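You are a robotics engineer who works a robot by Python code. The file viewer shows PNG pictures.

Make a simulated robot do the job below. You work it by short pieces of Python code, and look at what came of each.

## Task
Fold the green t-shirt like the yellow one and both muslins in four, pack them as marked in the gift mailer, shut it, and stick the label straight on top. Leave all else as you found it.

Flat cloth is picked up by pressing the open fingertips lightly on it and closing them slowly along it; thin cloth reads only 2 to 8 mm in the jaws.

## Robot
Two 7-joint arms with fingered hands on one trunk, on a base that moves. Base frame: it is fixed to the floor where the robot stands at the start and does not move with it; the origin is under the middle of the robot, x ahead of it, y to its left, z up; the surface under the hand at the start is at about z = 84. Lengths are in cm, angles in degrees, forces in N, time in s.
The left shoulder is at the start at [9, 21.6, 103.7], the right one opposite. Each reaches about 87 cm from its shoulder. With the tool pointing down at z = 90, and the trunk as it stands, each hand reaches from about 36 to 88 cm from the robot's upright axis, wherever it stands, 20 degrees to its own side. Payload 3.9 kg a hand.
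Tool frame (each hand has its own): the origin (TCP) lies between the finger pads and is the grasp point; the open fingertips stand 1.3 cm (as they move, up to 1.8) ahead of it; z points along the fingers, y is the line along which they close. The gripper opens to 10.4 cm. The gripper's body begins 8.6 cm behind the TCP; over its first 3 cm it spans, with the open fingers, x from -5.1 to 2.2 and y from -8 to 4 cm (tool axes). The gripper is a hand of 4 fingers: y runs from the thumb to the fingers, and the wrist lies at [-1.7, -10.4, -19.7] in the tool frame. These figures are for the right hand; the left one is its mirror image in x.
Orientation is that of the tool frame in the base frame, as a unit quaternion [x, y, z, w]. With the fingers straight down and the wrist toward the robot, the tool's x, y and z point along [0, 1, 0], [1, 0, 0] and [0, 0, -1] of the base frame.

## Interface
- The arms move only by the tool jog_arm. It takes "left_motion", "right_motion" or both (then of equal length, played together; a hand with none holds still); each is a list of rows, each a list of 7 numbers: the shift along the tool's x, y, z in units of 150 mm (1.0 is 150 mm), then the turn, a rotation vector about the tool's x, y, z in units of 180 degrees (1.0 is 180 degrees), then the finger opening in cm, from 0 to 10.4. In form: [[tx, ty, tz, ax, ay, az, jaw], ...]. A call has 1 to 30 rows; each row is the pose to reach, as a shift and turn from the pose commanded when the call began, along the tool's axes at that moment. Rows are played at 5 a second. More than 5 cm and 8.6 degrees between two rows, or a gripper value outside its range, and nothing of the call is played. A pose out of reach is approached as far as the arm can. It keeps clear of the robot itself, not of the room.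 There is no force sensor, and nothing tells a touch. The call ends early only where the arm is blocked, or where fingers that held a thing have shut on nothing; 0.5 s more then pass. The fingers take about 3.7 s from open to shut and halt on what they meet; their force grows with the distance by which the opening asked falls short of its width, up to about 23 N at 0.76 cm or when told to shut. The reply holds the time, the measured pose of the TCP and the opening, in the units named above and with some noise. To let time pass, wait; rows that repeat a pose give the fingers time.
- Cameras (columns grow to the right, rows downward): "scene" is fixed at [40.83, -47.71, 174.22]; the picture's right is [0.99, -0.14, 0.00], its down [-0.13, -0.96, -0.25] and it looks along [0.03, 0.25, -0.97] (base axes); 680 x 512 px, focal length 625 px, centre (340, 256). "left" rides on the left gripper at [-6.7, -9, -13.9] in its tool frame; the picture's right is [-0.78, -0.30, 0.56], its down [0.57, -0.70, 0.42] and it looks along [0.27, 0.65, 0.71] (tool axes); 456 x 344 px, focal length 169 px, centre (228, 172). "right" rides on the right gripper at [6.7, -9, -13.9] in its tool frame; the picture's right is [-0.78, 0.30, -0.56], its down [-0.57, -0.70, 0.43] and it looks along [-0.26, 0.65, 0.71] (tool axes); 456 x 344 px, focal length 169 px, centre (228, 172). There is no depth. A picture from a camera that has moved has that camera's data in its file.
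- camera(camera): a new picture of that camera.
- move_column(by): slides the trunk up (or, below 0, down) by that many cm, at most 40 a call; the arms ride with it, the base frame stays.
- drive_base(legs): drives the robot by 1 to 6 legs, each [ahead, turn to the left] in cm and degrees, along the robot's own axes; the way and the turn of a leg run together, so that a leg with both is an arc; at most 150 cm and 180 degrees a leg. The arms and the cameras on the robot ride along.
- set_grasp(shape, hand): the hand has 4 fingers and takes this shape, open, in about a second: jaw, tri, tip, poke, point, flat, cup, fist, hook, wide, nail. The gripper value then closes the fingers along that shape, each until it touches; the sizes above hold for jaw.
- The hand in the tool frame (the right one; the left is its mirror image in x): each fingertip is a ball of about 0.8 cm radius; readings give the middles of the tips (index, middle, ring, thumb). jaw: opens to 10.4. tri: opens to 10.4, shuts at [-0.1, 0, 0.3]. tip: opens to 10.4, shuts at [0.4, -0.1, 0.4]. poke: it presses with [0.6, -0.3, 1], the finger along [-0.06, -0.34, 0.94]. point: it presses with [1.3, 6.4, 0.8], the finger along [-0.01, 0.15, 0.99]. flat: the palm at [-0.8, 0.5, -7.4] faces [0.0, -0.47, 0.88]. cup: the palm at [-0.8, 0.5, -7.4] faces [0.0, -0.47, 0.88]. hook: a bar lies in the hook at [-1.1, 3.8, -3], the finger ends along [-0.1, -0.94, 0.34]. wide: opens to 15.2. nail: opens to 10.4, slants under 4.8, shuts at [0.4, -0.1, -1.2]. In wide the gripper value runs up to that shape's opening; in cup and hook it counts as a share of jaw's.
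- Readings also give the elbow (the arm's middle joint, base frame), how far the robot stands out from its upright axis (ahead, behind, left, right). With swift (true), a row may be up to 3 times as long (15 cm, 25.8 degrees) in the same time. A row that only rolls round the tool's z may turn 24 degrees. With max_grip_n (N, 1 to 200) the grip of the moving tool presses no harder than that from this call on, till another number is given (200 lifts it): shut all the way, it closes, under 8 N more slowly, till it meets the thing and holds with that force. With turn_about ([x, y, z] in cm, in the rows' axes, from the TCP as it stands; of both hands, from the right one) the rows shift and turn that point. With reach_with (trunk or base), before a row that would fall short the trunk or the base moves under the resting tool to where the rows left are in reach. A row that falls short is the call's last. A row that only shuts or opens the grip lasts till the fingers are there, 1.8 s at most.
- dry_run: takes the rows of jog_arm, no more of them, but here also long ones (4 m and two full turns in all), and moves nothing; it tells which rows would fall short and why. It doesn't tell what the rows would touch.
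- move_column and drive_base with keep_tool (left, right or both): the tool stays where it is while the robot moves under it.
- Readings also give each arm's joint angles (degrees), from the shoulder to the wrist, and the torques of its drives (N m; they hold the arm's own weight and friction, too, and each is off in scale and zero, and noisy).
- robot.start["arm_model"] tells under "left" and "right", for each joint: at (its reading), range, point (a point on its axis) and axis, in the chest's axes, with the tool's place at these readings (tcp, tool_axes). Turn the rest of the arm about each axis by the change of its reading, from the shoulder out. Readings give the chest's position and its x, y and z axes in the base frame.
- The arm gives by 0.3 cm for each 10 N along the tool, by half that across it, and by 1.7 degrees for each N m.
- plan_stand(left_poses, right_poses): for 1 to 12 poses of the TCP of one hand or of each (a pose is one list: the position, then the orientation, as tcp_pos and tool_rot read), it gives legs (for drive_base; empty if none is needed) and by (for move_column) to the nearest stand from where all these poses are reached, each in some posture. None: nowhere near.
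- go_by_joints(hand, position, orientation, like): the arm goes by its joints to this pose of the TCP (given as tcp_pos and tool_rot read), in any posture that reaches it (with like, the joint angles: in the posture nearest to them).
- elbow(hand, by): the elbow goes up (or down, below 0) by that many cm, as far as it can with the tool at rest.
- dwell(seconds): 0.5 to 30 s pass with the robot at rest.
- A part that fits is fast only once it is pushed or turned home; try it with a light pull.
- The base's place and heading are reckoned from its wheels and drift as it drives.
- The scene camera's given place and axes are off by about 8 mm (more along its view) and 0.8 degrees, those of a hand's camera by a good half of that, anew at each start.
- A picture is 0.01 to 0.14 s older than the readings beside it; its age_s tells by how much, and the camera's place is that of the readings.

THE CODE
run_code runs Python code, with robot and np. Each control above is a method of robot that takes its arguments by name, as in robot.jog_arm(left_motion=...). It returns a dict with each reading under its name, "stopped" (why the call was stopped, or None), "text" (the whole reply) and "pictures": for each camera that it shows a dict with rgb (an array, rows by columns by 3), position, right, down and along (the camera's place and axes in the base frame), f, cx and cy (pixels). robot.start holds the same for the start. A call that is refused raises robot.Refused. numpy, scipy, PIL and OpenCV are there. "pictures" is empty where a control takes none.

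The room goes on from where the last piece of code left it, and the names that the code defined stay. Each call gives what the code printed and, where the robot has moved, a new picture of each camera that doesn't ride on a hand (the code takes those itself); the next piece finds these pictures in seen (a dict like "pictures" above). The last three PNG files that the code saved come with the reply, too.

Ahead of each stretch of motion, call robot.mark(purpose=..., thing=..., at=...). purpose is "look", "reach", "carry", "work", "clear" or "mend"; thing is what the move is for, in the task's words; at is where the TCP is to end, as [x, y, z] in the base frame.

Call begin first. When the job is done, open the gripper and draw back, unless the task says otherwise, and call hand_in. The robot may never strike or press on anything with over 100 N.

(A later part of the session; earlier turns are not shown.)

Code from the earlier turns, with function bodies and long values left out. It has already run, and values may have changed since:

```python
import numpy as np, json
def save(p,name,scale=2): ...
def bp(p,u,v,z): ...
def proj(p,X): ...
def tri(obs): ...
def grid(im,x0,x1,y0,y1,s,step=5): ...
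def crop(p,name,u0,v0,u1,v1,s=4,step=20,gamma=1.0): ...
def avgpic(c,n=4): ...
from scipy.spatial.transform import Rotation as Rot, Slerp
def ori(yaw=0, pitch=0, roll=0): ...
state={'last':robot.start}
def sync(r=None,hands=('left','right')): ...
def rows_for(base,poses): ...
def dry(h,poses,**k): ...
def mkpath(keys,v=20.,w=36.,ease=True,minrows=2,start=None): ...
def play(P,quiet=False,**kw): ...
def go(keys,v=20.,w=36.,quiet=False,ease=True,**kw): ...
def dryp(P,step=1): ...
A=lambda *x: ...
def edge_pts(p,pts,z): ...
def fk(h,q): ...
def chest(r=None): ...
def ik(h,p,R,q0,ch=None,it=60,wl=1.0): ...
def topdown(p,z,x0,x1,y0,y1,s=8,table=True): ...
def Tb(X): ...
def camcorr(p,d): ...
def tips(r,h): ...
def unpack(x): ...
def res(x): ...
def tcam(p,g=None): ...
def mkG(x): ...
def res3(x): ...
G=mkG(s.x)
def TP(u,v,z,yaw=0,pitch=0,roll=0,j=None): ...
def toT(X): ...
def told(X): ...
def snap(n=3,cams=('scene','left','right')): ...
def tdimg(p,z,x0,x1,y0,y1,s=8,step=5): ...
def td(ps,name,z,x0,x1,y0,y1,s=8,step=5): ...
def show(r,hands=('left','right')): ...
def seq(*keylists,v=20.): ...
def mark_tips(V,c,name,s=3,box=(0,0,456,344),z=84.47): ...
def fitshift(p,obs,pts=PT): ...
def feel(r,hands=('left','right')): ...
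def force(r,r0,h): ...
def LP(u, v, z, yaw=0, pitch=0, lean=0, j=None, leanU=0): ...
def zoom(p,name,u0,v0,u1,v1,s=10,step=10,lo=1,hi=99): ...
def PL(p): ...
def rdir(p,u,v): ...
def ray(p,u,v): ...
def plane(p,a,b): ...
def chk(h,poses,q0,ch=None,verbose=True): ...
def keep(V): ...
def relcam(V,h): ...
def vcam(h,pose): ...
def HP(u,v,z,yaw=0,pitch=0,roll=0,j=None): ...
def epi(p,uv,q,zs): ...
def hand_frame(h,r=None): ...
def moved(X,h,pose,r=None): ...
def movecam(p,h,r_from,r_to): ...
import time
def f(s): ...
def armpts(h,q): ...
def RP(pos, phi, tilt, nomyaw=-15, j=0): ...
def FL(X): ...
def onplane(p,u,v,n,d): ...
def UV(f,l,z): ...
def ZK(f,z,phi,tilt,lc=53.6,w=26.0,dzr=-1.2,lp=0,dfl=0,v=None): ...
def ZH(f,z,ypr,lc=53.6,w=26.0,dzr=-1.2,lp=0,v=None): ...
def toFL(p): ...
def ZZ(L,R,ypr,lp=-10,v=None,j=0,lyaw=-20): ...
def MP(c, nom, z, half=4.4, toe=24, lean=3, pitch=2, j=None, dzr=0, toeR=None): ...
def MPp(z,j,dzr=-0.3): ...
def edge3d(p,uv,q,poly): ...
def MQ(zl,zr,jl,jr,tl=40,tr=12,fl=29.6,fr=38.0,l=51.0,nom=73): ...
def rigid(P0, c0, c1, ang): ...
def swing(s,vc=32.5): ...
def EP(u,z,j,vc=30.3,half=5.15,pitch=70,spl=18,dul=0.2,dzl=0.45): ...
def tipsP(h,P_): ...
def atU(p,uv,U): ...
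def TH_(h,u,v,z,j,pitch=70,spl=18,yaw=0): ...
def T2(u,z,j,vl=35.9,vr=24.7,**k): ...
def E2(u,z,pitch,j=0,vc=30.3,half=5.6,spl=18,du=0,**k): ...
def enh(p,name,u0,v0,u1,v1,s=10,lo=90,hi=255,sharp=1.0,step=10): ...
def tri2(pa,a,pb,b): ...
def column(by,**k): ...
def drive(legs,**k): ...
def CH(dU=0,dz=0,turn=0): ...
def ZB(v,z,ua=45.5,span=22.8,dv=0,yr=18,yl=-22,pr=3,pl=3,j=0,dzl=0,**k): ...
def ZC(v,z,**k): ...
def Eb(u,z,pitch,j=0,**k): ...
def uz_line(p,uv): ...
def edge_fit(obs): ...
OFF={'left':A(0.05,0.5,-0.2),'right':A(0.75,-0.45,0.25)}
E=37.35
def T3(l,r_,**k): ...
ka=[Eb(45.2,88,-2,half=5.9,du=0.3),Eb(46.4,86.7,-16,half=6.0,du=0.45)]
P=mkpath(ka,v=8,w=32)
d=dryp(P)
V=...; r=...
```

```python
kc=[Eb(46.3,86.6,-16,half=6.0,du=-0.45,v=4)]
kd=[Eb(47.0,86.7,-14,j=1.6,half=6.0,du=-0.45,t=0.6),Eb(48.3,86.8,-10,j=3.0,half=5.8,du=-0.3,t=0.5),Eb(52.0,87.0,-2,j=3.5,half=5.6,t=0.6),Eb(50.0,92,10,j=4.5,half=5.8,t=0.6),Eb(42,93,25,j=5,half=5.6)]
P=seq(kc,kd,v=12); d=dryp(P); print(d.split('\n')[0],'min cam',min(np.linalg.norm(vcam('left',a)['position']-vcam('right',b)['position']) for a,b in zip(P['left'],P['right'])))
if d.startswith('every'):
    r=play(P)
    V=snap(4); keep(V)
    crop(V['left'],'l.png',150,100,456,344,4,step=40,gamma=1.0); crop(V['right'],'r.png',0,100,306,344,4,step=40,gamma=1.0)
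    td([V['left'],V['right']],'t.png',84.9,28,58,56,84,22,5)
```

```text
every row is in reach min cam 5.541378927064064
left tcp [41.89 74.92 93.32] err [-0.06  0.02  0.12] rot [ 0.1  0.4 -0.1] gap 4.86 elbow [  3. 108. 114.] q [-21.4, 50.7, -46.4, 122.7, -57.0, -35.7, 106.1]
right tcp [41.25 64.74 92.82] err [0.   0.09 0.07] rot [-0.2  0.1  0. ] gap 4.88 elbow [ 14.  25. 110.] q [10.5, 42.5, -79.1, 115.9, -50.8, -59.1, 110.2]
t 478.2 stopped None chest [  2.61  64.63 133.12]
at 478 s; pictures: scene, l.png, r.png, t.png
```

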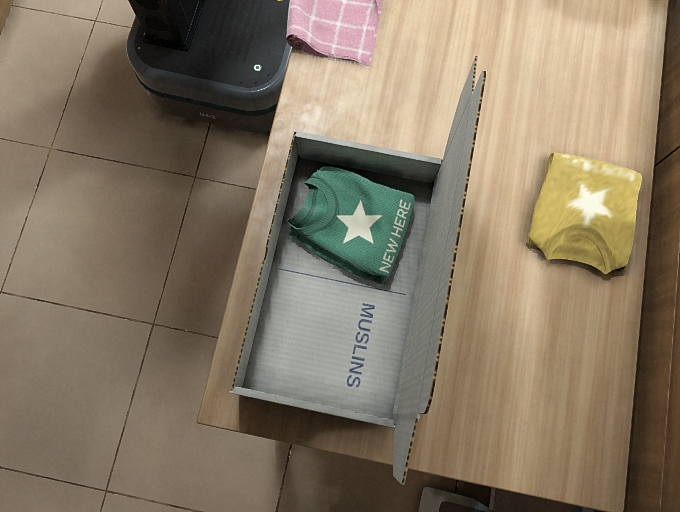

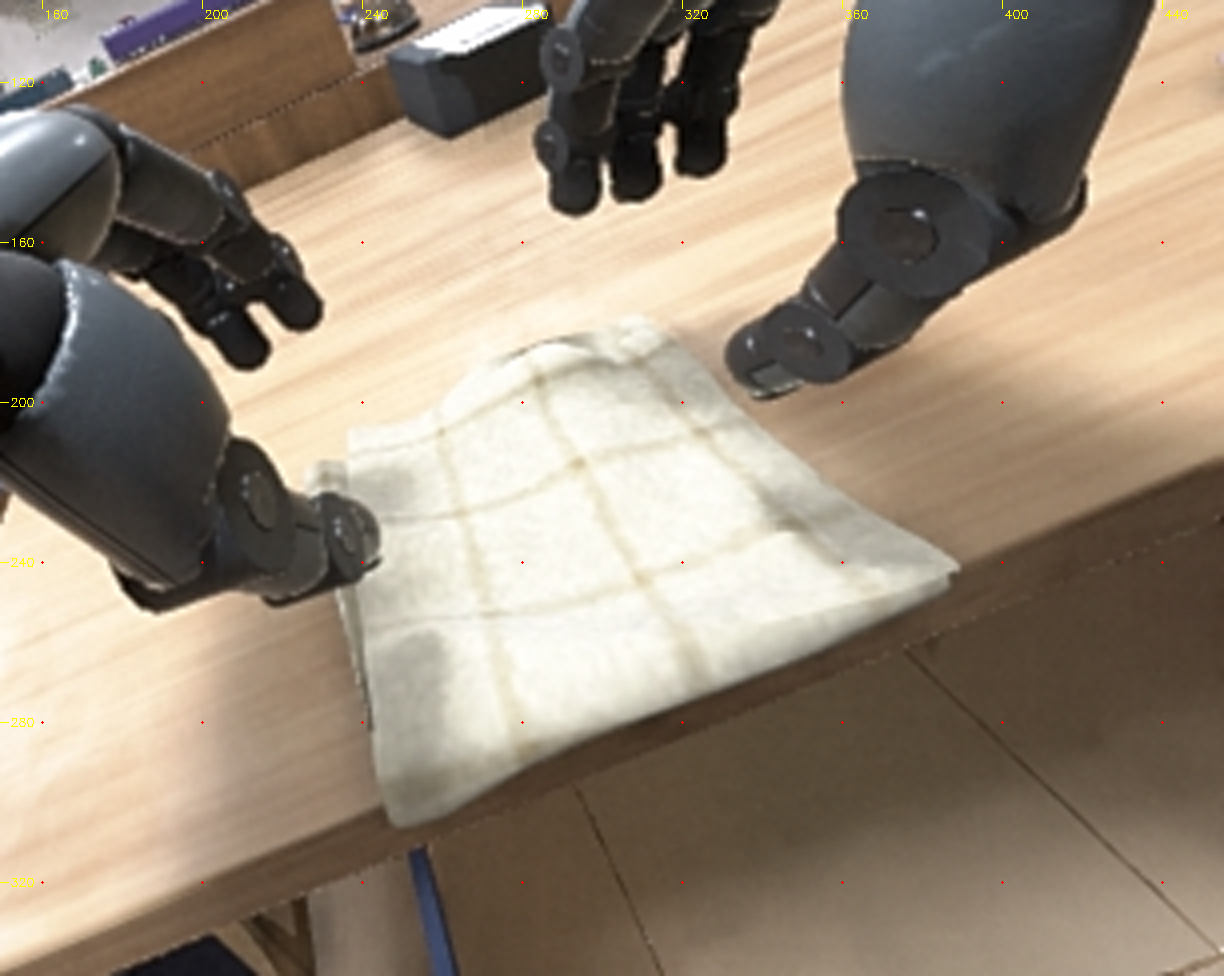

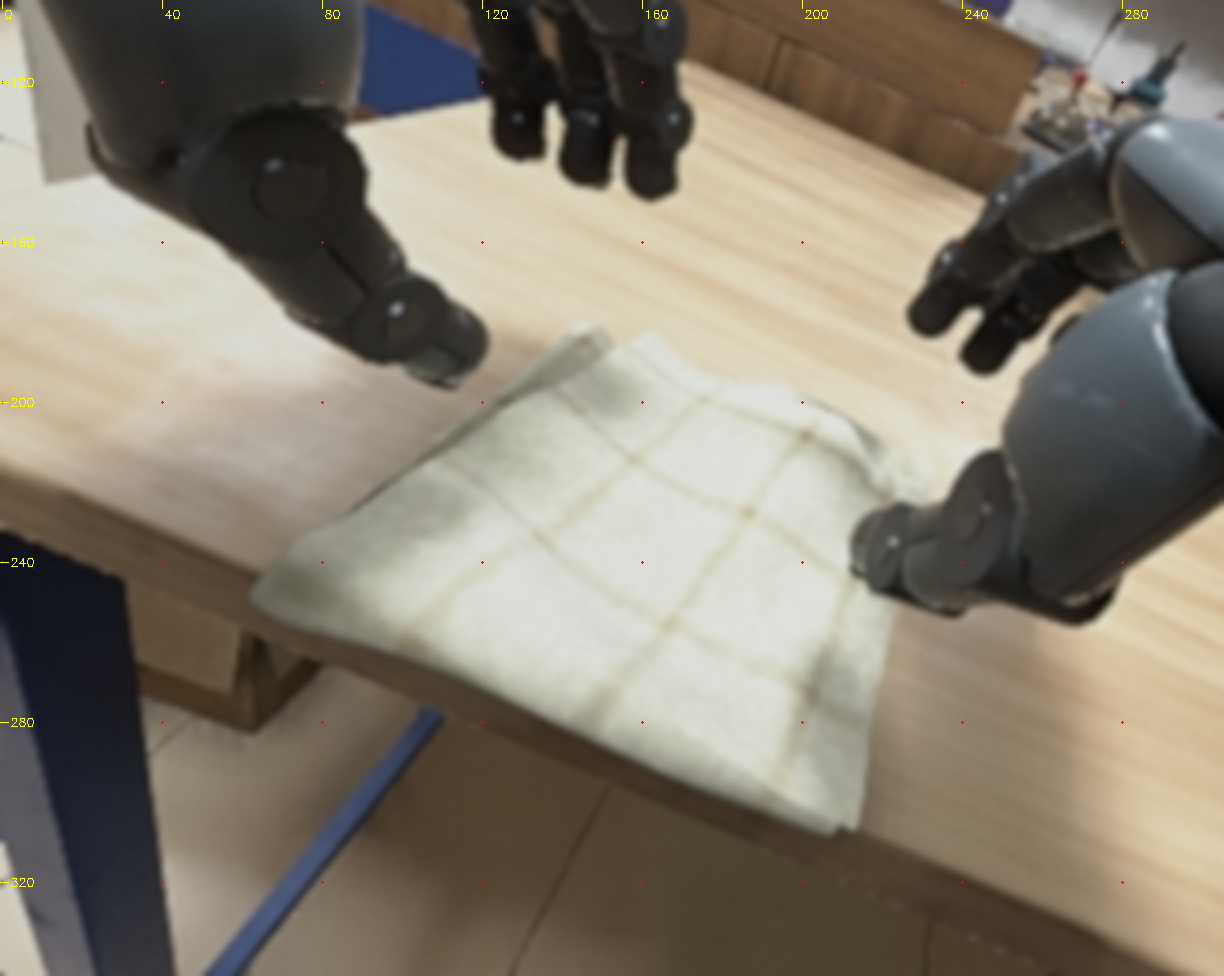

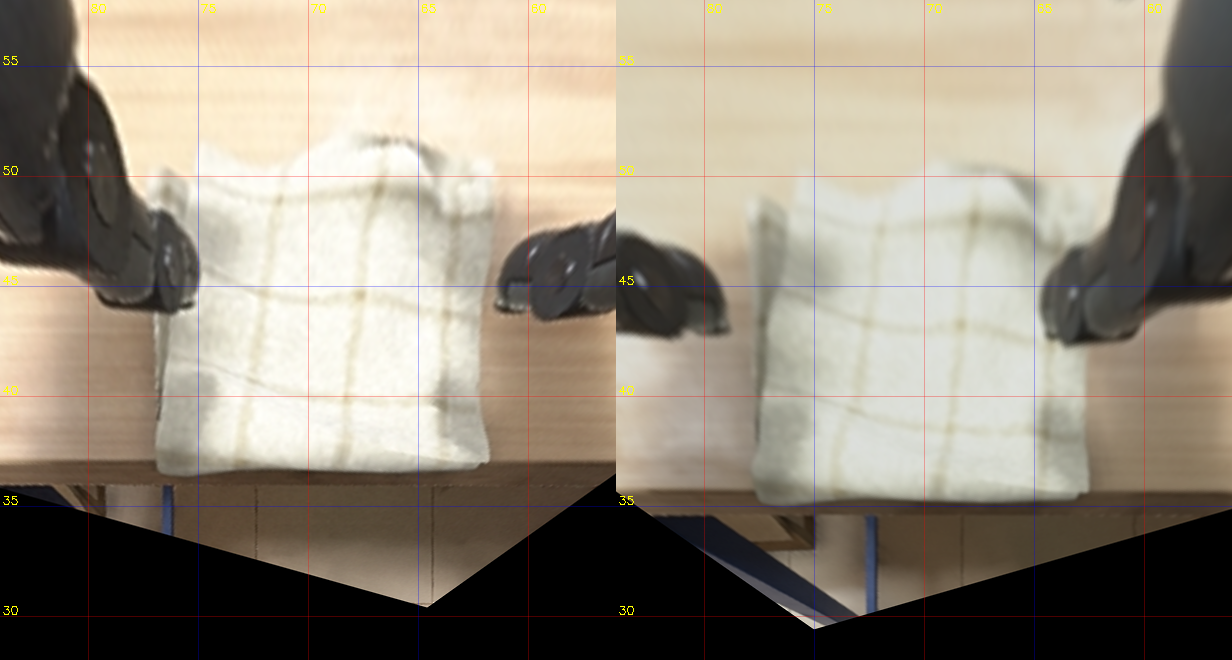

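```python
SPL={'left':23,'right':14}
def T4(u,z,j,vl,vr,pitch=70,ur=None,**k):
    d=dict(left=TH_('left',E+u,vl,z,j,pitch,SPL['left']),right=TH_('right',E+(u if ur is None else ur),vr,z,j,pitch,SPL['right'])); d.update(k); return d
def E4(u,v,z,pitch,j=0,half=4.9,du=0,yaw=0,**k):
    d={}
    for h,s in (('left',1),('right',-1)):
        d[h]=HP(*(A(u+s*du,v+s*half,z)-OFF[h]),yaw,pitch,-s*SPL[h],j)
    d.update(k); return d
def mincam(P): return min(np.linalg.norm(vcam('left',a)['position']-vcam('right',b)['position']) for a,b in zip(P['left'],P['right']))
vl,vr=75.5,65.7
ks=[E4(34.5,70.6,91,48,6),T4(-6.5,83,6.3,vl,vr,66),T4(-4,80.3,6.3,vl,vr),T4(0.1,80.1,6.0,vl,vr),T4(0.6,80.15,3.85,vl,vr,t=0.8),T4(-1.6,80.95,3.0,vl,vr,t=0.9),T4(-1.55,82.4,1.6,vl,vr,t=0.6),T4(-1.5,83.5,0.6,vl,vr,t=0.5),T4(-1.5,84.1,0,vl,vr,t=0.5)]
P=mkpath(ks,v=13); d=dryp(P); print(len(P['left']),d.split('\n')[0],mincam(P))
for i in range(0,len(P['left'])): print(i,(tipsP('left',P['left'][i])+OFF['left']-A(E,0,0))[[0,2,3]].round(1).tolist(),(tipsP('right',P['right'][i])+OFF['right']-A(E,0,0))[[0,2,3]].round(1).tolist())
def CHT(u,v,z,head=0):
    p=G['R'].inv().apply(A(u,v,z)-G['t']); return (p,(G['R'].inv()*Rot.from_euler('z',head,degrees=True)).as_matrix())
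r=state['last']
for st in [(-13,8,122,0),(-12,5,122,0)]:
    print('--',st); ch=CHT(*st)
    box=[E4(45,-21,104,55),E4(57,-21,98,45),E4(52,-21,91,22),E4(48.5,-21,87.5,5)]
    pink=[E4(36,31,93,35),E4(29.5,31,85,70),E4(37.5,31,83,70),E4(36,31,100,62)]
    for h in ('left','right'):
        q=chk(h,[k[h] for k in box],r[h+'_joint angles'],ch); chk(h,[k[h] for k in pink],q,ch)
```

```text
27 every row is in reach 4.438101491952056
0 [[6.8, 74.4, 94.4], [7.3, 78.4, 93.6], [0.9, 75.3, 91.2]] [[6.8, 65.4, 94.4], [7.2, 61.4, 93.6], [0.9, 64.5, 91.2]]
1 [[4.4, 74.4, 94.5], [5.0, 78.3, 93.6], [-1.4, 75.3, 90.5]] [[4.5, 65.9, 94.5], [4.9, 61.9, 93.8], [-1.4, 65.1, 90.5]]
2 [[1.9, 74.5, 94.3], [2.7, 78.3, 93.4], [-3.6, 75.4, 89.4]] [[2.0, 66.4, 94.2], [2.4, 62.4, 93.7], [-3.6, 65.5, 89.4]]
3 [[-0.0, 74.5, 93.9], [0.9, 78.4, 93.0], [-5.1, 75.4, 88.1]] [[0.1, 66.7, 93.8], [0.5, 62.6, 93.4], [-5.1, 65.8, 88.1]]
4 [[-1.7, 74.6, 93.0], [-0.6, 78.4, 92.3], [-6.0, 75.4, 86.5]] [[-1.5, 66.7, 93.0], [-1.0, 62.6, 92.6], [-6.0, 65.8, 86.5]]
5 [[-3.0, 74.6, 91.5], [-1.9, 78.5, 91.0], [-6.5, 75.5, 84.4]] [[-2.9, 66.6, 91.5], [-2.3, 62.6, 91.2], [-6.5, 65.7, 84.4]]
6 [[-3.4, 74.6, 89.7], [-2.2, 78.5, 89.2], [-6.2, 75.5, 82.2]] [[-3.2, 66.6, 89.7], [-2.6, 62.6, 89.4], [-6.2, 65.7, 82.2]]
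7 [[-1.5, 74.6, 87.9], [-0.3, 78.5, 87.5], [-4.0, 75.5, 80.3]] [[-1.4, 66.6, 87.8], [-0.8, 62.6, 87.6], [-4.0, 65.7, 80.3]]
8 [[1.6, 74.6, 87.6], [2.7, 78.5, 87.1], [-0.9, 75.5, 80.1]] [[1.7, 66.6, 87.5], [2.3, 62.6, 87.3], [-0.9, 65.7, 80.1]]
9 [[2.5, 74.6, 87.2], [3.7, 78.5, 86.8], [0.2, 75.5, 80.1]] [[2.6, 66.6, 87.2], [3.2, 62.6, 87.0], [0.2, 65.7, 80.1]]
10 [[2.4, 74.6, 86.7], [3.6, 78.5, 86.2], [0.3, 75.5, 80.0]] [[2.6, 66.6, 86.6], [3.2, 62.6, 86.4], [0.3, 65.7, 80.0]]
11 [[2.4, 74.6, 86.1], [3.6, 78.5, 85.6], [0.4, 75.5, 80.0]] [[2.5, 66.6, 86.0], [3.1, 62.6, 85.8], [0.4, 65.7, 80.0]]
12 [[2.3, 74.6, 85.6], [3.5, 78.5, 85.1], [0.6, 75.5, 80.1]] [[2.4, 66.6, 85.5], [3.0, 62.6, 85.3], [0.6, 65.7, 80.1]]
13 [[2.2, 74.6, 85.4], [3.4, 78.5, 85.0], [0.6, 75.5, 80.2]] [[2.3, 66.6, 85.3], [2.9, 62.6, 85.1], [0.6, 65.7, 80.2]]
14 [[1.7, 74.6, 85.3], [2.9, 78.5, 84.9], [0.1, 75.5, 80.3]] [[1.8, 66.6, 85.3], [2.4, 62.6, 85.1], [0.1, 65.7, 80.3]]
15 [[0.9, 74.6, 85.4], [2.1, 78.5, 84.9], [-0.6, 75.5, 80.5]] [[1.1, 66.6, 85.3], [1.7, 62.6, 85.1], [-0.6, 65.7, 80.5]]
16 [[0.2, 74.6, 85.4], [1.4, 78.5, 85.0], [-1.2, 75.5, 80.7]] [[0.3, 66.6, 85.4], [0.9, 62.6, 85.1], [-1.2, 65.7, 80.7]]
17 [[-0.2, 74.6, 85.4], [1.0, 78.5, 85.0], [-1.6, 75.5, 80.9]] [[-0.1, 66.6, 85.4], [0.5, 62.6, 85.2], [-1.6, 65.7, 80.9]]
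18 [[-0.4, 74.6, 85.5], [0.8, 78.5, 85.0], [-1.6, 75.5, 81.3]] [[-0.2, 66.6, 85.4], [0.4, 62.6, 85.2], [-1.6, 65.7, 81.3]]
19 [[-0.5, 74.6, 85.5], [0.7, 78.5, 85.1], [-1.6, 75.5, 81.8]] [[-0.4, 66.6, 85.5], [0.2, 62.6, 85.2], [-1.6, 65.7, 81.8]]
20 [[-0.7, 74.6, 85.6], [0.5, 78.5, 85.1], [-1.6, 75.5, 82.4]] [[-0.5, 66.6, 85.5], [0.1, 62.6, 85.3], [-1.6, 65.7, 82.4]]
21 [[-0.8, 74.6, 85.6], [0.4, 78.5, 85.2], [-1.5, 75.5, 82.8]] [[-0.7, 66.6, 85.6], [-0.1, 62.6, 85.4], [-1.5, 65.7, 82.8]]
22 [[-0.9, 74.6, 85.7], [0.3, 78.5, 85.3], [-1.5, 75.5, 83.3]] [[-0.8, 66.6, 85.7], [-0.2, 62.6, 85.4], [-1.5, 65.7, 83.3]]
23 [[-1.0, 74.6, 85.7], [0.2, 78.5, 85.3], [-1.5, 75.5, 83.6]] [[-0.9, 66.6, 85.7], [-0.3, 62.6, 85.5], [-1.5, 65.7, 83.6]]
24 [[-1.1, 74.6, 85.8], [0.1, 78.5, 85.3], [-1.5, 75.5, 83.9]] [[-1.0, 66.6, 85.7], [-0.4, 62.6, 85.5], [-1.5, 65.7, 83.9]]
25 [[-1.2, 74.6, 85.8], [0.0, 78.5, 85.3], [-1.5, 75.5, 84.1]] [[-1.0, 66.6, 85.7], [-0.4, 62.6, 85.5], [-1.5, 65.7, 84.1]]
26 [[-1.2, 74.6, 85.8], [0.0, 78.5, 85.3], [-1.5, 75.5, 84.1]] [[-1.0, 66.6, 85.7], [-0.4, 62.6, 85.5], [-1.5, 65.7, 84.1]]
-- (-13, 8, 122, 0)
left [ 45. -17. 104.] e 0.01 [ 35.  -5. -59.  76. -63. -51. 100.] elbow [11. 24. 99.]
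left [ 57. -17.  98.] e 0.01 [ 52.  -9. -54.  43. -56. -36. 115.] elbow [ 16.  20. 105.]
left [ 52. -17.  91.] e 0.00 [ 46. -11. -52.  54. -23. -45.  88.] elbow [ 14.  20. 103.]
left [ 48. -17.  88.] e 0.00 [ 46. -13. -50.  56.  -4. -54.  78.] elbow [ 14.  19. 103.]
left [36. 35. 93.] e 0.00 [-30.  45.  -5. 130.  26. -14.  30.] elbow [-17.  50. 103.]
left [29. 35. 85.] e 0.00 [-32.  36. -20. 102.  20.  49.  11.] elbow [-19.  46. 101.]
left [37. 35. 83.] e 0.00 [-17.  33. -23.  89.  21.  47.  13.] elbow [-12.  45.  98.]
left [ 36.  35. 100.] e 0.00 [-32.  38.  -5. 129.  23.  13.  19.] elbow [-19.  47. 102.]
right [ 44. -25. 104.] e 2.25 [-14.  87. -13. 108. -90. -27. 171.] elbow [ -6. -43. 119.]
right [ 56. -25.  98.] e 3.59 [ 29.  76. -49.  83. -90. -14. 171.] elbow [  5. -41. 116.]
right [ 51. -25.  91.] e 0.01 [ 36.  81. -64.  86. -68.  -0. 170.] elbow [  5. -41. 119.]
right [ 48. -25.  87.] e 0.01 [  64.   83. -100.   86.  -53.    7.  171.] elbow [  8. -40. 124.]
right [35. 27. 93.] e 0.00 [ 115.   -2. -129.  106.   27.  -82.  168.] elbow [ 21.   0. 130.]
right [29. 27. 85.] e 0.02 [  64.  -13. -138.   67.  -18. -114.  148.] elbow [ 16.  -2. 106.]
right [37. 27. 83.] e 0.00 [  63.  -14. -142.   52.  -15. -102.  154.] elbow [ 16.  -2. 106.]
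right [ 35.  27. 100.] e 0.00 [ 106.   -3. -129.  102.   11. -109.  158.] elbow [ 22.  -0. 126.]
-- (-12, 5, 122, 0)
left [ 45. -17. 104.] e 0.00 [ 31.  -1. -58.  84. -63. -50.  96.] elbow [11. 23. 98.]
left [ 57. -17.  98.] e 0.00 [ 45.  -5. -51.  55. -55. -37. 108.] elbow [ 16.  20. 103.]
left [ 52. -17.  91.] e 0.00 [ 40.  -7. -51.  64. -23. -47.  84.] elbow [ 14.  19. 101.]
left [ 48. -17.  88.] e 0.00 [ 40.  -8. -49.  67.  -4. -57.  75.] elbow [ 14.  19. 101.]
left [36. 35. 93.] e 0.01 [-34.  53.  -3. 127.  22.  -6.  41.] elbow [-17.  49. 107.]
left [29. 35. 85.] e 0.00 [-34.  35. -16.  99.  14.  52.  18.] elbow [-19.  42. 101.]
left [37. 35. 83.] e 0.00 [-19.  33. -18.  86.  16.  50.  19.] elbow [-12.  42.  98.]
left [ 36.  35. 100.] e 0.00 [-35.  40.  -1. 126.  17.  18.  29.] elbow [-19.  45. 103.]
right [ 44. -25. 104.] e 0.01 [-16.  79. -10. 112. -87. -24. 167.] elbow [ -7. -46. 116.]
right [ 56. -25.  98.] e 0.02 [ 17.  66. -31.  86. -91.  -7. 170.] elbow [  4. -43. 111.]
right [ 51. -25.  91.] e 0.01 [ 57.  84. -93.  93. -55. -11. 167.] elbow [  8. -44. 123.]
right [ 48. -25.  87.] e 0.01 [  80.   81. -122.   93.  -40.   -2.  165.] elbow [ 11. -42. 127.]
right [35. 27. 93.] e 0.00 [ 116.   -6. -127.  102.   31.  -81.  167.] elbow [ 21.  -1. 130.]
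right [29. 27. 85.] e 0.02 [  67.  -22. -145.   63.   -5. -114.  152.] elbow [ 16.  -1. 107.]
right [37. 27. 83.] e 0.01 [  62.  -20. -146.   46.   -9. -100.  154.] elbow [ 15.  -3. 105.]
right [ 35.  27. 100.] e 0.01 [ 114.  -11. -129.   99.   23. -106.  164.] elbow [ 20.   1. 128.]
at 478 s; pictures: scene
```

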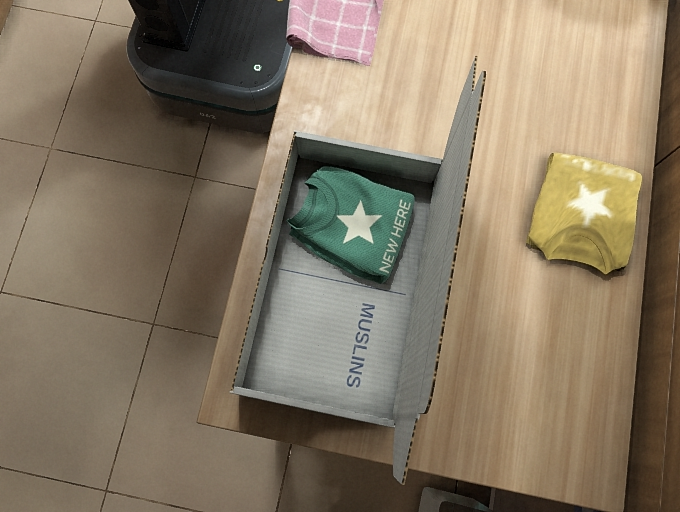

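```python
SPL={'left':25,'right':16}
P=mkpath([E4(34.5,70.6,91,48,6),T4(-6.5,83,6.3,vl,vr,66),T4(-4,80.3,6.3,vl,vr),T4(0.1,80.1,6.0,vl,vr),T4(0.6,80.2,3.85,vl,vr,t=0.8),T4(-1.6,81.0,3.0,vl,vr,t=0.9),T4(-1.55,82.45,1.6,vl,vr,t=0.6),T4(-1.5,83.5,0.6,vl,vr,t=0.5),T4(-1.5,84.1,0,vl,vr,t=0.5)],v=13)
print(dryp(P).split('\n')[0],mincam(P))
for (u,v,z,hb,hp) in [(-12,2,128,-18,25),(-10,-2,130,-15,30)]:
    print('--',u,v,z,hb,hp)
    box=[E4(40,-21,104,60),E4(57,-21,98,45),E4(52,-21,91,22),E4(48.5,-21,87.5,5)]
    pink=[E4(36,31,93,35),E4(29.5,31,85,70),E4(37.5,31,83,70),E4(36,31,100,62)]
    for h in ('left','right'):
        q0=[10,50,-65,112,-70,-60,120]
        q=chk(h,[k[h] for k in box],q0,CHT(u,v,z,hb)); chk(h,[k[h] for k in pink],q,CHT(u,v,z,hp))
```

```text
every row is in reach 5.483006499327926
-- -12 2 128 -18 25
left [ 40. -17. 104.] e 0.01 [ 22.  29. -65. 101. -71. -67. 113.] elbow [ 17.  27. 104.]
left [ 57. -17.  98.] e 0.00 [ 34.  27. -56.  76. -52. -46. 122.] elbow [ 22.  24. 107.]
left [ 52. -17.  91.] e 0.00 [ 32.  27. -59.  84. -23. -50. 108.] elbow [ 21.  24. 106.]
left [ 48. -17.  88.] e 0.00 [ 33.  28. -60.  88.  -1. -54. 100.] elbow [ 22.  25. 107.]
left [36. 35. 93.] e 0.00 [ 12.  49. -43.  93. -24.  11.  88.] elbow [-16.  47. 108.]
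left [29. 35. 85.] e 0.02 [ -2.  17. -21.  61. -19.  63.  41.] elbow [-16.  33. 100.]
left [37. 35. 83.] e 0.00 [ 17.  10. -24.  34. -14.  69.  36.] elbow [ -6.  33. 101.]
left [ 36.  35. 100.] e 0.02 [  0.  27. -22.  91. -28.  31.  65.] elbow [-18.  37. 102.]
right [ 39. -25. 104.] e 0.01 [ 25.  67. -57. 103. -98. -34. 169.] elbow [ -9. -48. 117.]
right [ 56. -25.  98.] e 4.30 [ 57.  45. -80.  65. -90. -20. 171.] elbow [  7. -43. 119.]
right [ 51. -25.  91.] e 0.01 [ 59.  48. -88.  69. -66.  -4. 169.] elbow [  6. -43. 120.]
right [ 48. -25.  87.] e 0.02 [  74.   46. -111.   69.  -46.    3.  170.] elbow [ 10. -42. 125.]
right [35. 27. 93.] e 0.01 [  95.   13. -133.  106.   24.  -96.  171.] elbow [ 30.   2. 129.]
right [29. 27. 85.] e 0.02 [  42.   -1. -122.   51.  -34. -114.  145.] elbow [ 18.  -3. 105.]
right [37. 27. 83.] e 0.00 [  44.   -2. -128.   39.  -25. -104.  154.] elbow [ 18.  -2. 106.]
right [ 35.  27. 100.] e 0.02 [  61.   22. -109.   94.  -31. -114.  131.] elbow [ 29.  -7. 115.]
-- -10 -2 130 -15 30
left [ 40. -17. 104.] e 0.00 [ 18.  32. -67. 104. -76. -66. 117.] elbow [ 16.  27. 106.]
left [ 57. -17.  98.] e 0.00 [ 31.  29. -58.  79. -56. -45. 125.] elbow [ 22.  23. 108.]
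left [ 52. -17.  91.] e 0.00 [ 30.  30. -63.  87. -26. -48. 112.] elbow [ 21.  24. 108.]
left [ 48. -17.  88.] e 0.00 [ 32.  32. -64.  91.  -3. -51. 104.] elbow [ 22.  24. 109.]
left [36. 35. 93.] e 0.02 [ 16.  45. -44.  84. -28.  20.  89.] elbow [-16.  42. 110.]
left [29. 35. 85.] e 0.00 [  7.  17. -25.  47. -16.  71.  41.] elbow [-13.  30. 103.]
left [37. 35. 83.] e 0.30 [  41.   12. -125.   20.   89.   86.   25.] elbow [  0.  32. 108.]
left [ 36.  35. 100.] e 0.00 [  14.  -21.   37.   77. -100.   78.   86.] elbow [ -3.  17. 104.]
right [ 39. -25. 104.] e 0.00 [ 18.  65. -57. 108. -95. -38. 159.] elbow [ -7. -51. 117.]
right [ 56. -25.  98.] e 0.01 [ 42.  44. -63.  71. -93. -17. 170.] elbow [  7. -46. 115.]
right [ 51. -25.  91.] e 0.00 [ 61.  51. -99.  79. -46. -17. 155.] elbow [ 10. -47. 123.]
right [ 48. -25.  87.] e 0.01 [  76.   48. -119.   81.  -23.  -10.  152.] elbow [ 14. -46. 128.]
right [35. 27. 93.] e 0.00 [  76.   18. -121.   98.   11. -103.  157.] elbow [ 33.  -3. 123.]
right [29. 27. 85.] e 0.02 [  42.  -11. -134.   39.  -14. -114.  151.] elbow [ 17.  -2. 107.]
right [37. 27. 83.] e 0.01 [  37.  -13. -139.   16.  -11.  -98.  158.] elbow [ 14.  -3. 106.]
right [ 35.  27. 100.] e 0.01 [  54.   18. -104.   86.  -34. -114.  128.] elbow [ 30.  -8. 113.]
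at 478 s; pictures: scene
```

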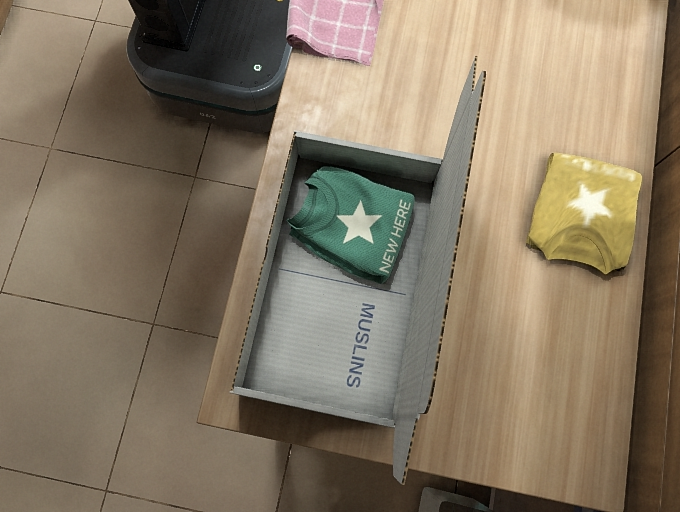

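```python
SPL={'left':18,'right':18}; vl,vr=75.4,64.3
ks=[E4(34.5,69.85,91,48,6,half=5.55),T4(-6.5,83,6.3,vl,vr,66),T4(-4,80.3,6.3,vl,vr),T4(0.1,80.1,6.0,vl,vr),T4(0.6,80.15,3.85,vl,vr,t=0.8),T4(-1.6,80.95,3.0,vl,vr,t=0.9),T4(-1.55,82.4,1.7,vl,vr,t=0.6)]
k2=[T4(-1.5,83.5,0.7,vl,vr,t=0.5),T4(-1.5,84.2,0,vl,vr,t=0.6)]
P=mkpath(ks,v=13); d=dryp(seq(ks,k2,v=13)); print(d.split('\n')[0],mincam(P))
if d.startswith('every'):
    robot.mark(purpose='reach',thing='beige muslin',at=told([35.3,64.8,84.7]))
    r=play(P); feel(r)
    V=snap(4); keep(V)
    crop(V['left'],'l.png',190,120,380,260,7,step=10,gamma=0.7); crop(V['right'],'r.png',80,120,290,260,6,step=10,gamma=0.7)
```

```text
every row is in reach 5.432432191482519
left tcp [35.97 75.   84.49] err [-0.1   0.01  0.17] rot [0.2 0.2 0.2] gap 1.94 elbow [  6. 101. 108.] q [-12.1, 35.0, -57.7, 71.0, -131.5, -78.6, 165.5]
right tcp [35.41 64.72 83.89] err [0.04 0.06 0.02] rot [-0.1  0.1  0. ] gap 1.97 elbow [ 13.  34. 106.] q [7.6, 21.9, -88.3, 59.6, -108.8, -88.7, 152.6]
t 483.3 stopped None chest [  2.56  64.64 133.15]
left z 84.49 err 0.17 rot [0.2 0.2 0.2] gap 1.94 [[-0.78, 1.54, 0.22], [1.12, 1.6, 0.27], [3.17, 1.43, 0.06], [0.01, -1.31, 0.04]] [1.26, 2.58, 1.35, 6.92, 0.09, -1.48, 0.08]
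right z 83.89 err 0.02 rot [-0.1  0.1  0. ] gap 1.97 [[0.78, 1.28, 0.32], [-1.1, 1.71, 0.29], [-3.1, 1.23, 0.13], [0.13, -1.21, 0.09]] [3.74, -1.91, 1.13, 5.26, -0.29, -1.05, -0.06]
at 484 s; pictures: scene, l.png, r.png
```

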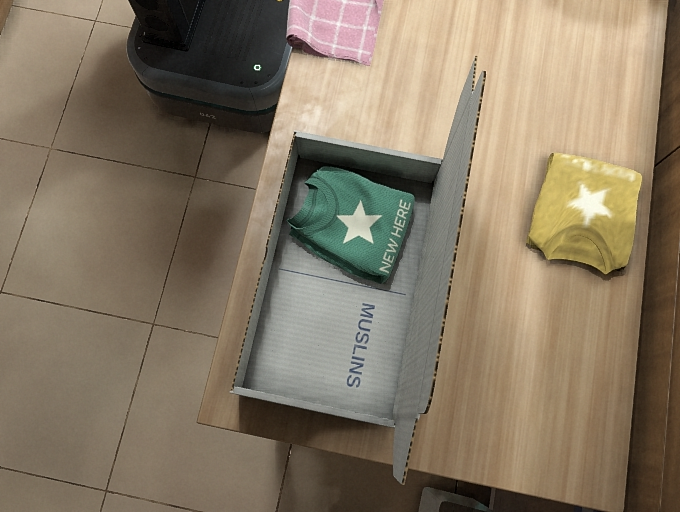

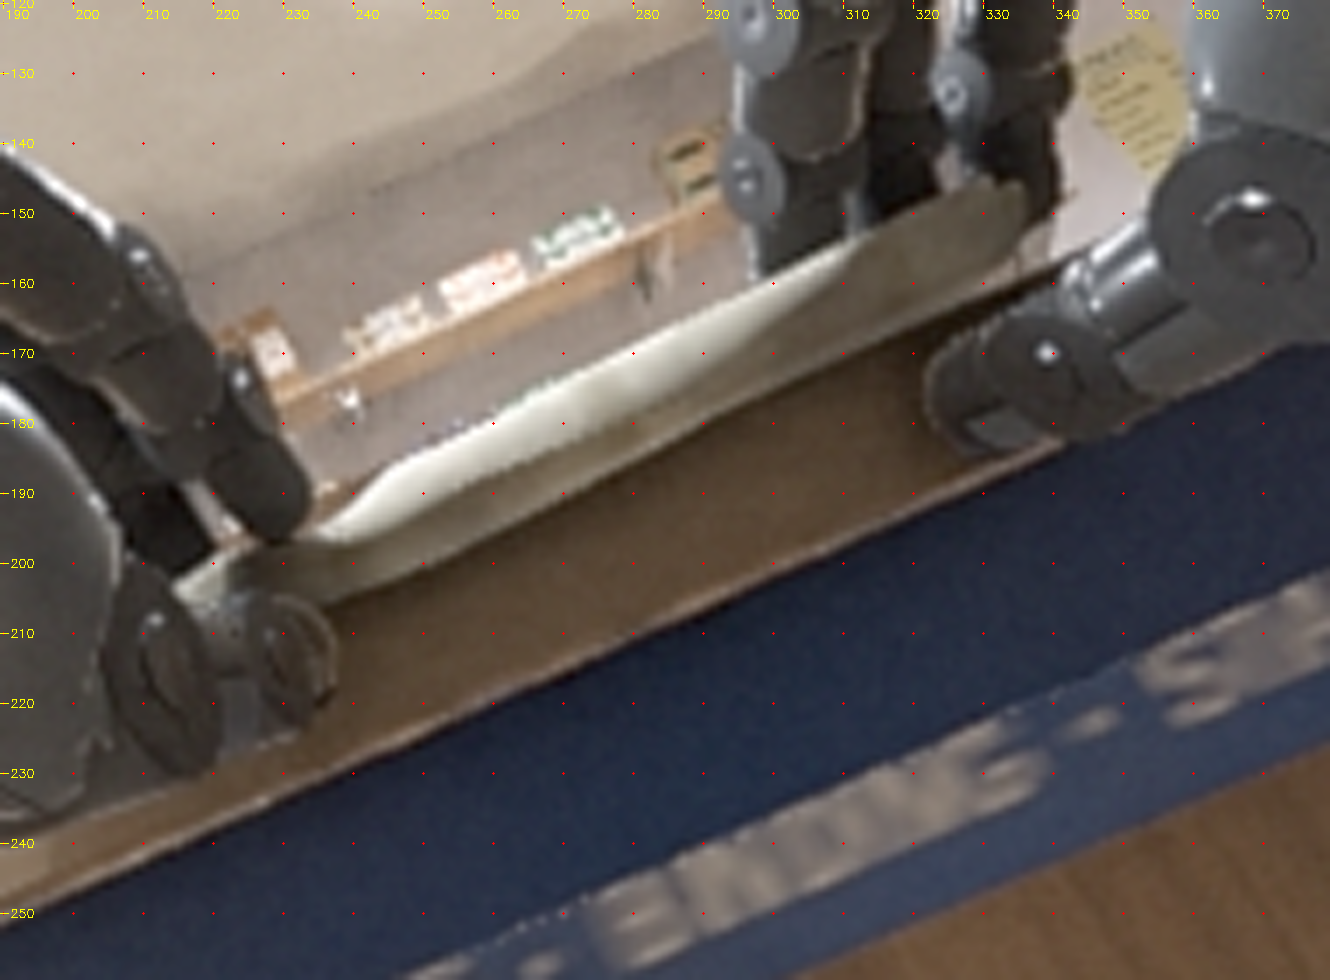

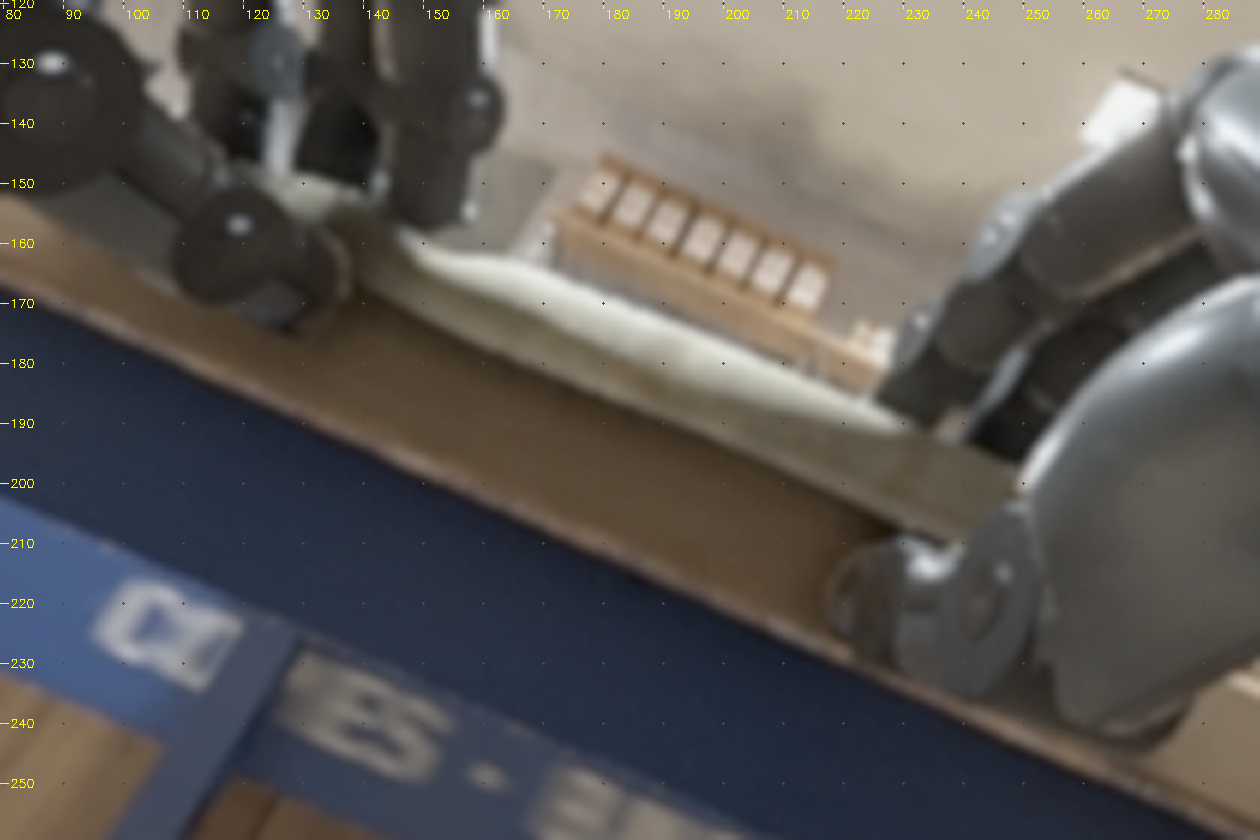

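```python
r=go(k2,quiet=True); feel(r)
def E5(u,z,pitch,j=0,v=69.85,half=5.6,**k): return E4(u,v,z,pitch,j,half=half,**k)
ka=[E5(36.3,87.5,69),E5(39.5,93,62),E5(44,100.5,55)]
P=mkpath(ka,v=11); d=dryp(P); print(d.split('\n')[0])
if d.startswith('every'):
    robot.mark(purpose='carry',thing='beige muslin',at=told([36,30.5,88]))
    r=play(P); feel(r); time.sleep(0.8)
    V=snap(4); keep(V)
    crop(V['left'],'l.png',150,100,456,344,4,step=40,gamma=0.7); crop(V['right'],'r.png',0,100,306,344,4,step=40,gamma=0.7)
```

```text
left z 85.46 err 0.14 rot [0.3 0.1 0.3] gap 0.41 [[-0.86, 0.95, 0.26], [1.15, 0.9, 0.22], [2.99, 0.54, 0.16], [-0.04, -0.34, 0.05]] [0.81, 2.11, 1.1, 6.87, 0.14, -1.31, 0.09]
right z 84.95 err 0.08 rot [-0.3  0.1  0. ] gap 0.58 [[0.81, 0.9, 0.29], [-1.17, 1.02, 0.41], [-2.99, 0.61, 0.15], [-0.11, -0.69, 0.15]] [3.45, -1.21, 1.12, 5.91, -0.23, -0.9, -0.13]
every row is in reach
left tcp [ 43.88  74.96 100.86] err [-0.07  0.01  0.16] rot [0.1 0.1 0.1] gap 0.15 elbow [  5. 109. 115.] q [-18.9, 53.7, -44.6, 117.6, -101.5, -45.3, 140.8]
right tcp [ 43.26  64.83 100.35] err [0.01 0.13 0.1 ] rot [-0.1  0.1 -0.4] gap 0.54 elbow [ 15.  25. 111.] q [12.8, 42.6, -79.6, 109.9, -83.4, -65.1, 123.7]
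t 489.2 stopped None chest [  2.57  64.63 133.12]
left z 100.86 err 0.16 rot [0.1 0.1 0.1] gap 0.15 [[-0.72, 0.9, 0.35], [1.13, 0.78, 0.36], [2.97, 0.28, 0.13], [0.07, -0.39, 0.1]] [2.01, 2.89, 2.52, 10.17, -0.22, -1.15, 0.04]
right z 100.35 err 0.10 rot [-0.1  0.1 -0.4] gap 0.54 [[0.81, 0.9, 0.29], [-1.16, 1.11, 0.41], [-3.05, 0.52, 0.08], [-0.11, -0.69, 0.15]] [5.09, 0.73, 3.75, 7.97, -0.68, -0.52, -0.11]
at 491 s; pictures: scene, l.png, r.png
```

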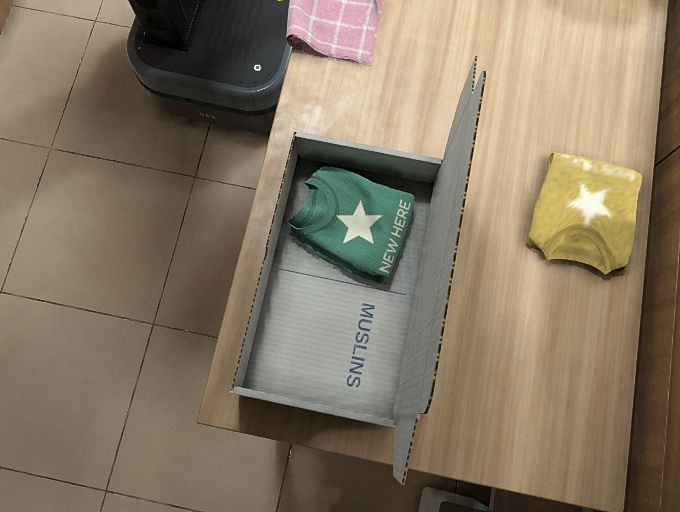

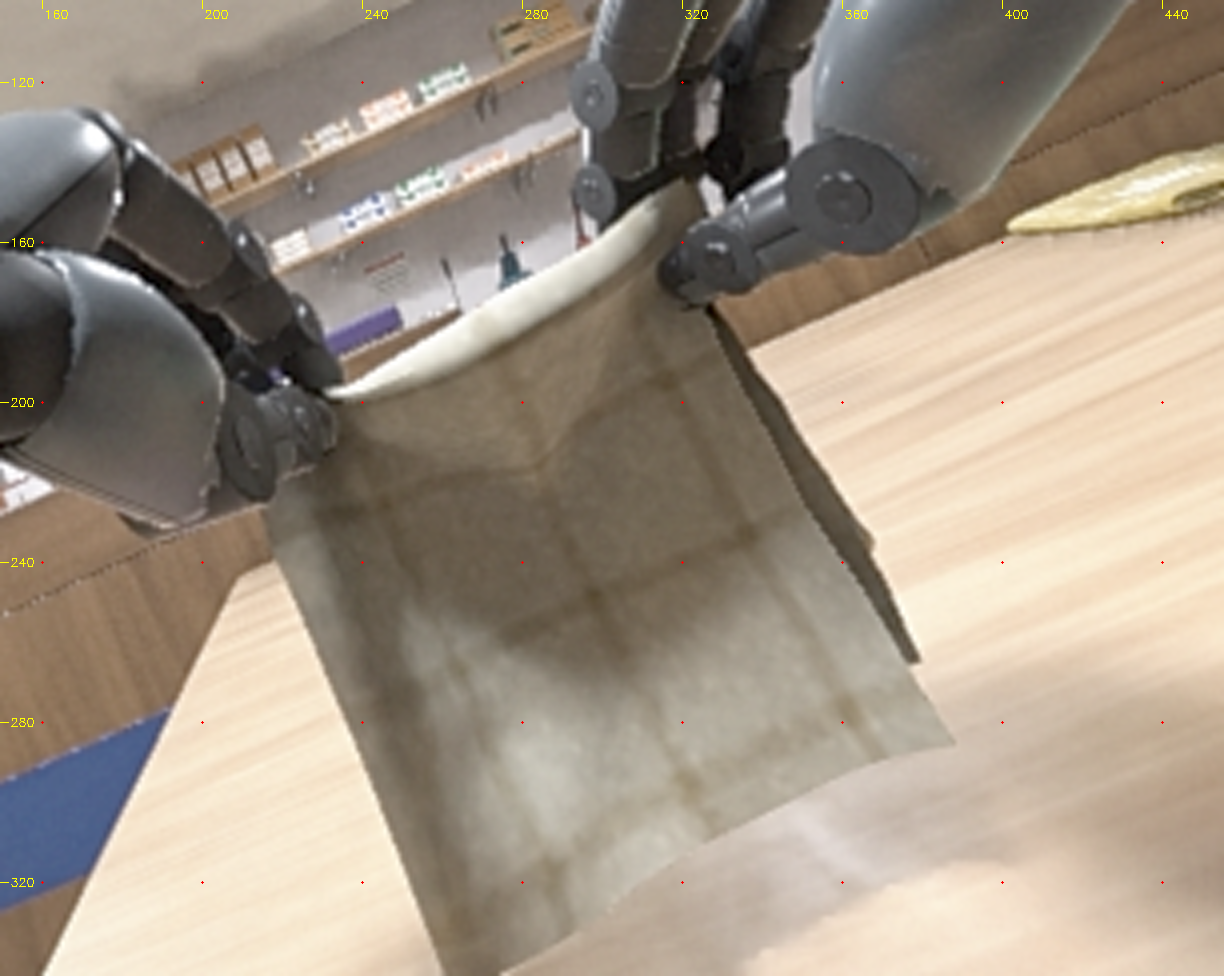

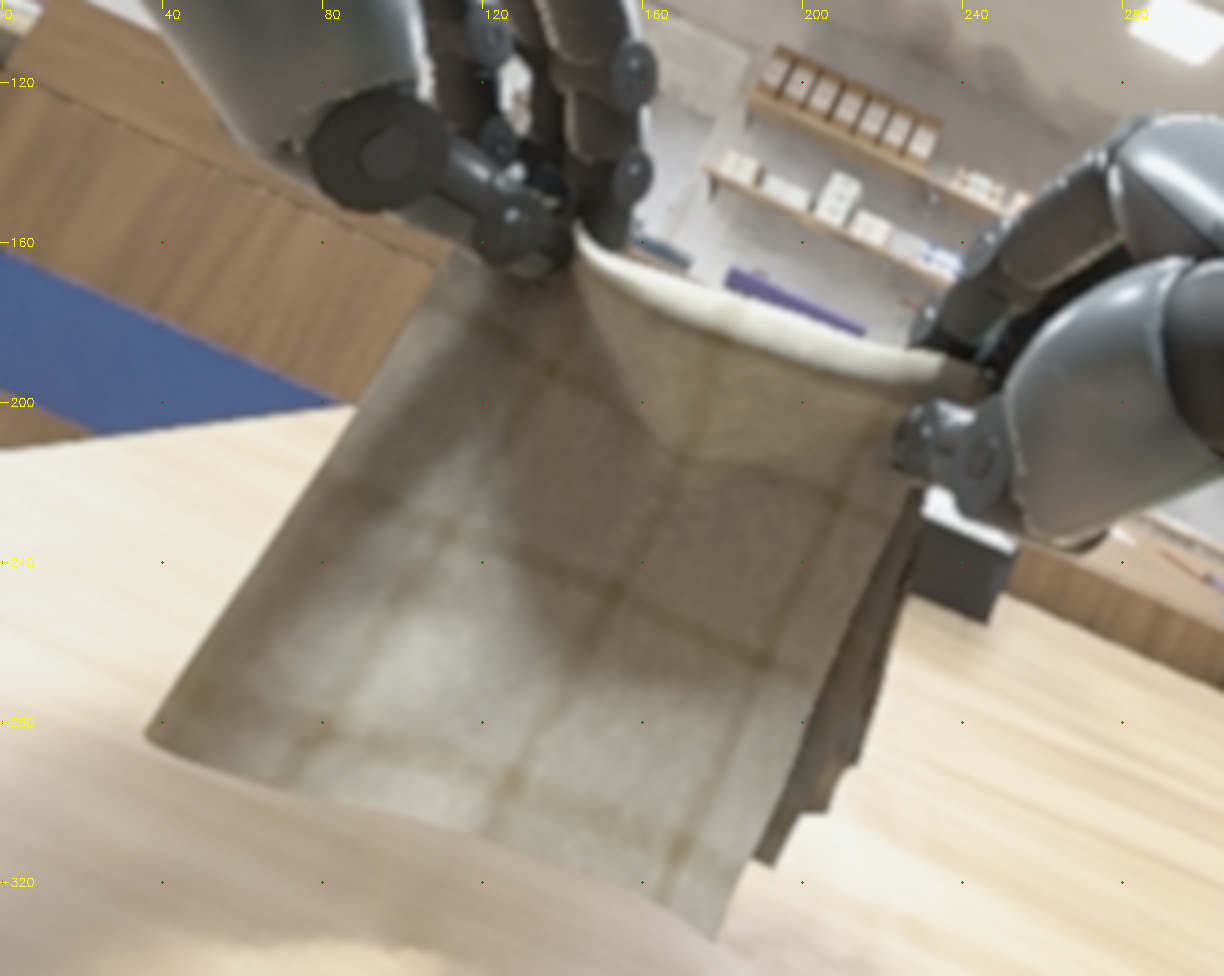

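```python
r=drive([[-4,80],[-34,0],[-4,-77.6]]); show(r)
V=snap(4); keep(V)
crop(V['left'],'l.png',0,0,456,344,3,step=40,gamma=0.7); crop(V['right'],'r.png',0,0,456,344,3,step=40,gamma=0.7)
crop(V['scene'],'s.png',100,0,500,300,3,step=20)
```

```text
heading -0.4499999999999993 stopped None
left tcp [ 30.48  38.49 100.82] err [0. 0. 0.] rot [0. 0. 0.] gap 0.03 elbow [-10.  71. 115.] q [-18.9, 53.9, -44.6, 117.5, -101.7, -45.4, 141.1]
right tcp [ 30.19  28.23 100.38] err [0. 0. 0.] rot [0. 0. 0.] gap 0.48 elbow [  3. -13. 111.] q [12.6, 42.7, -79.6, 110.0, -83.5, -65.0, 123.7]
t 500.1 stopped None chest [-10.42  26.72 133.12]
at 501 s; pictures: scene, l.png, r.png, s.png
```

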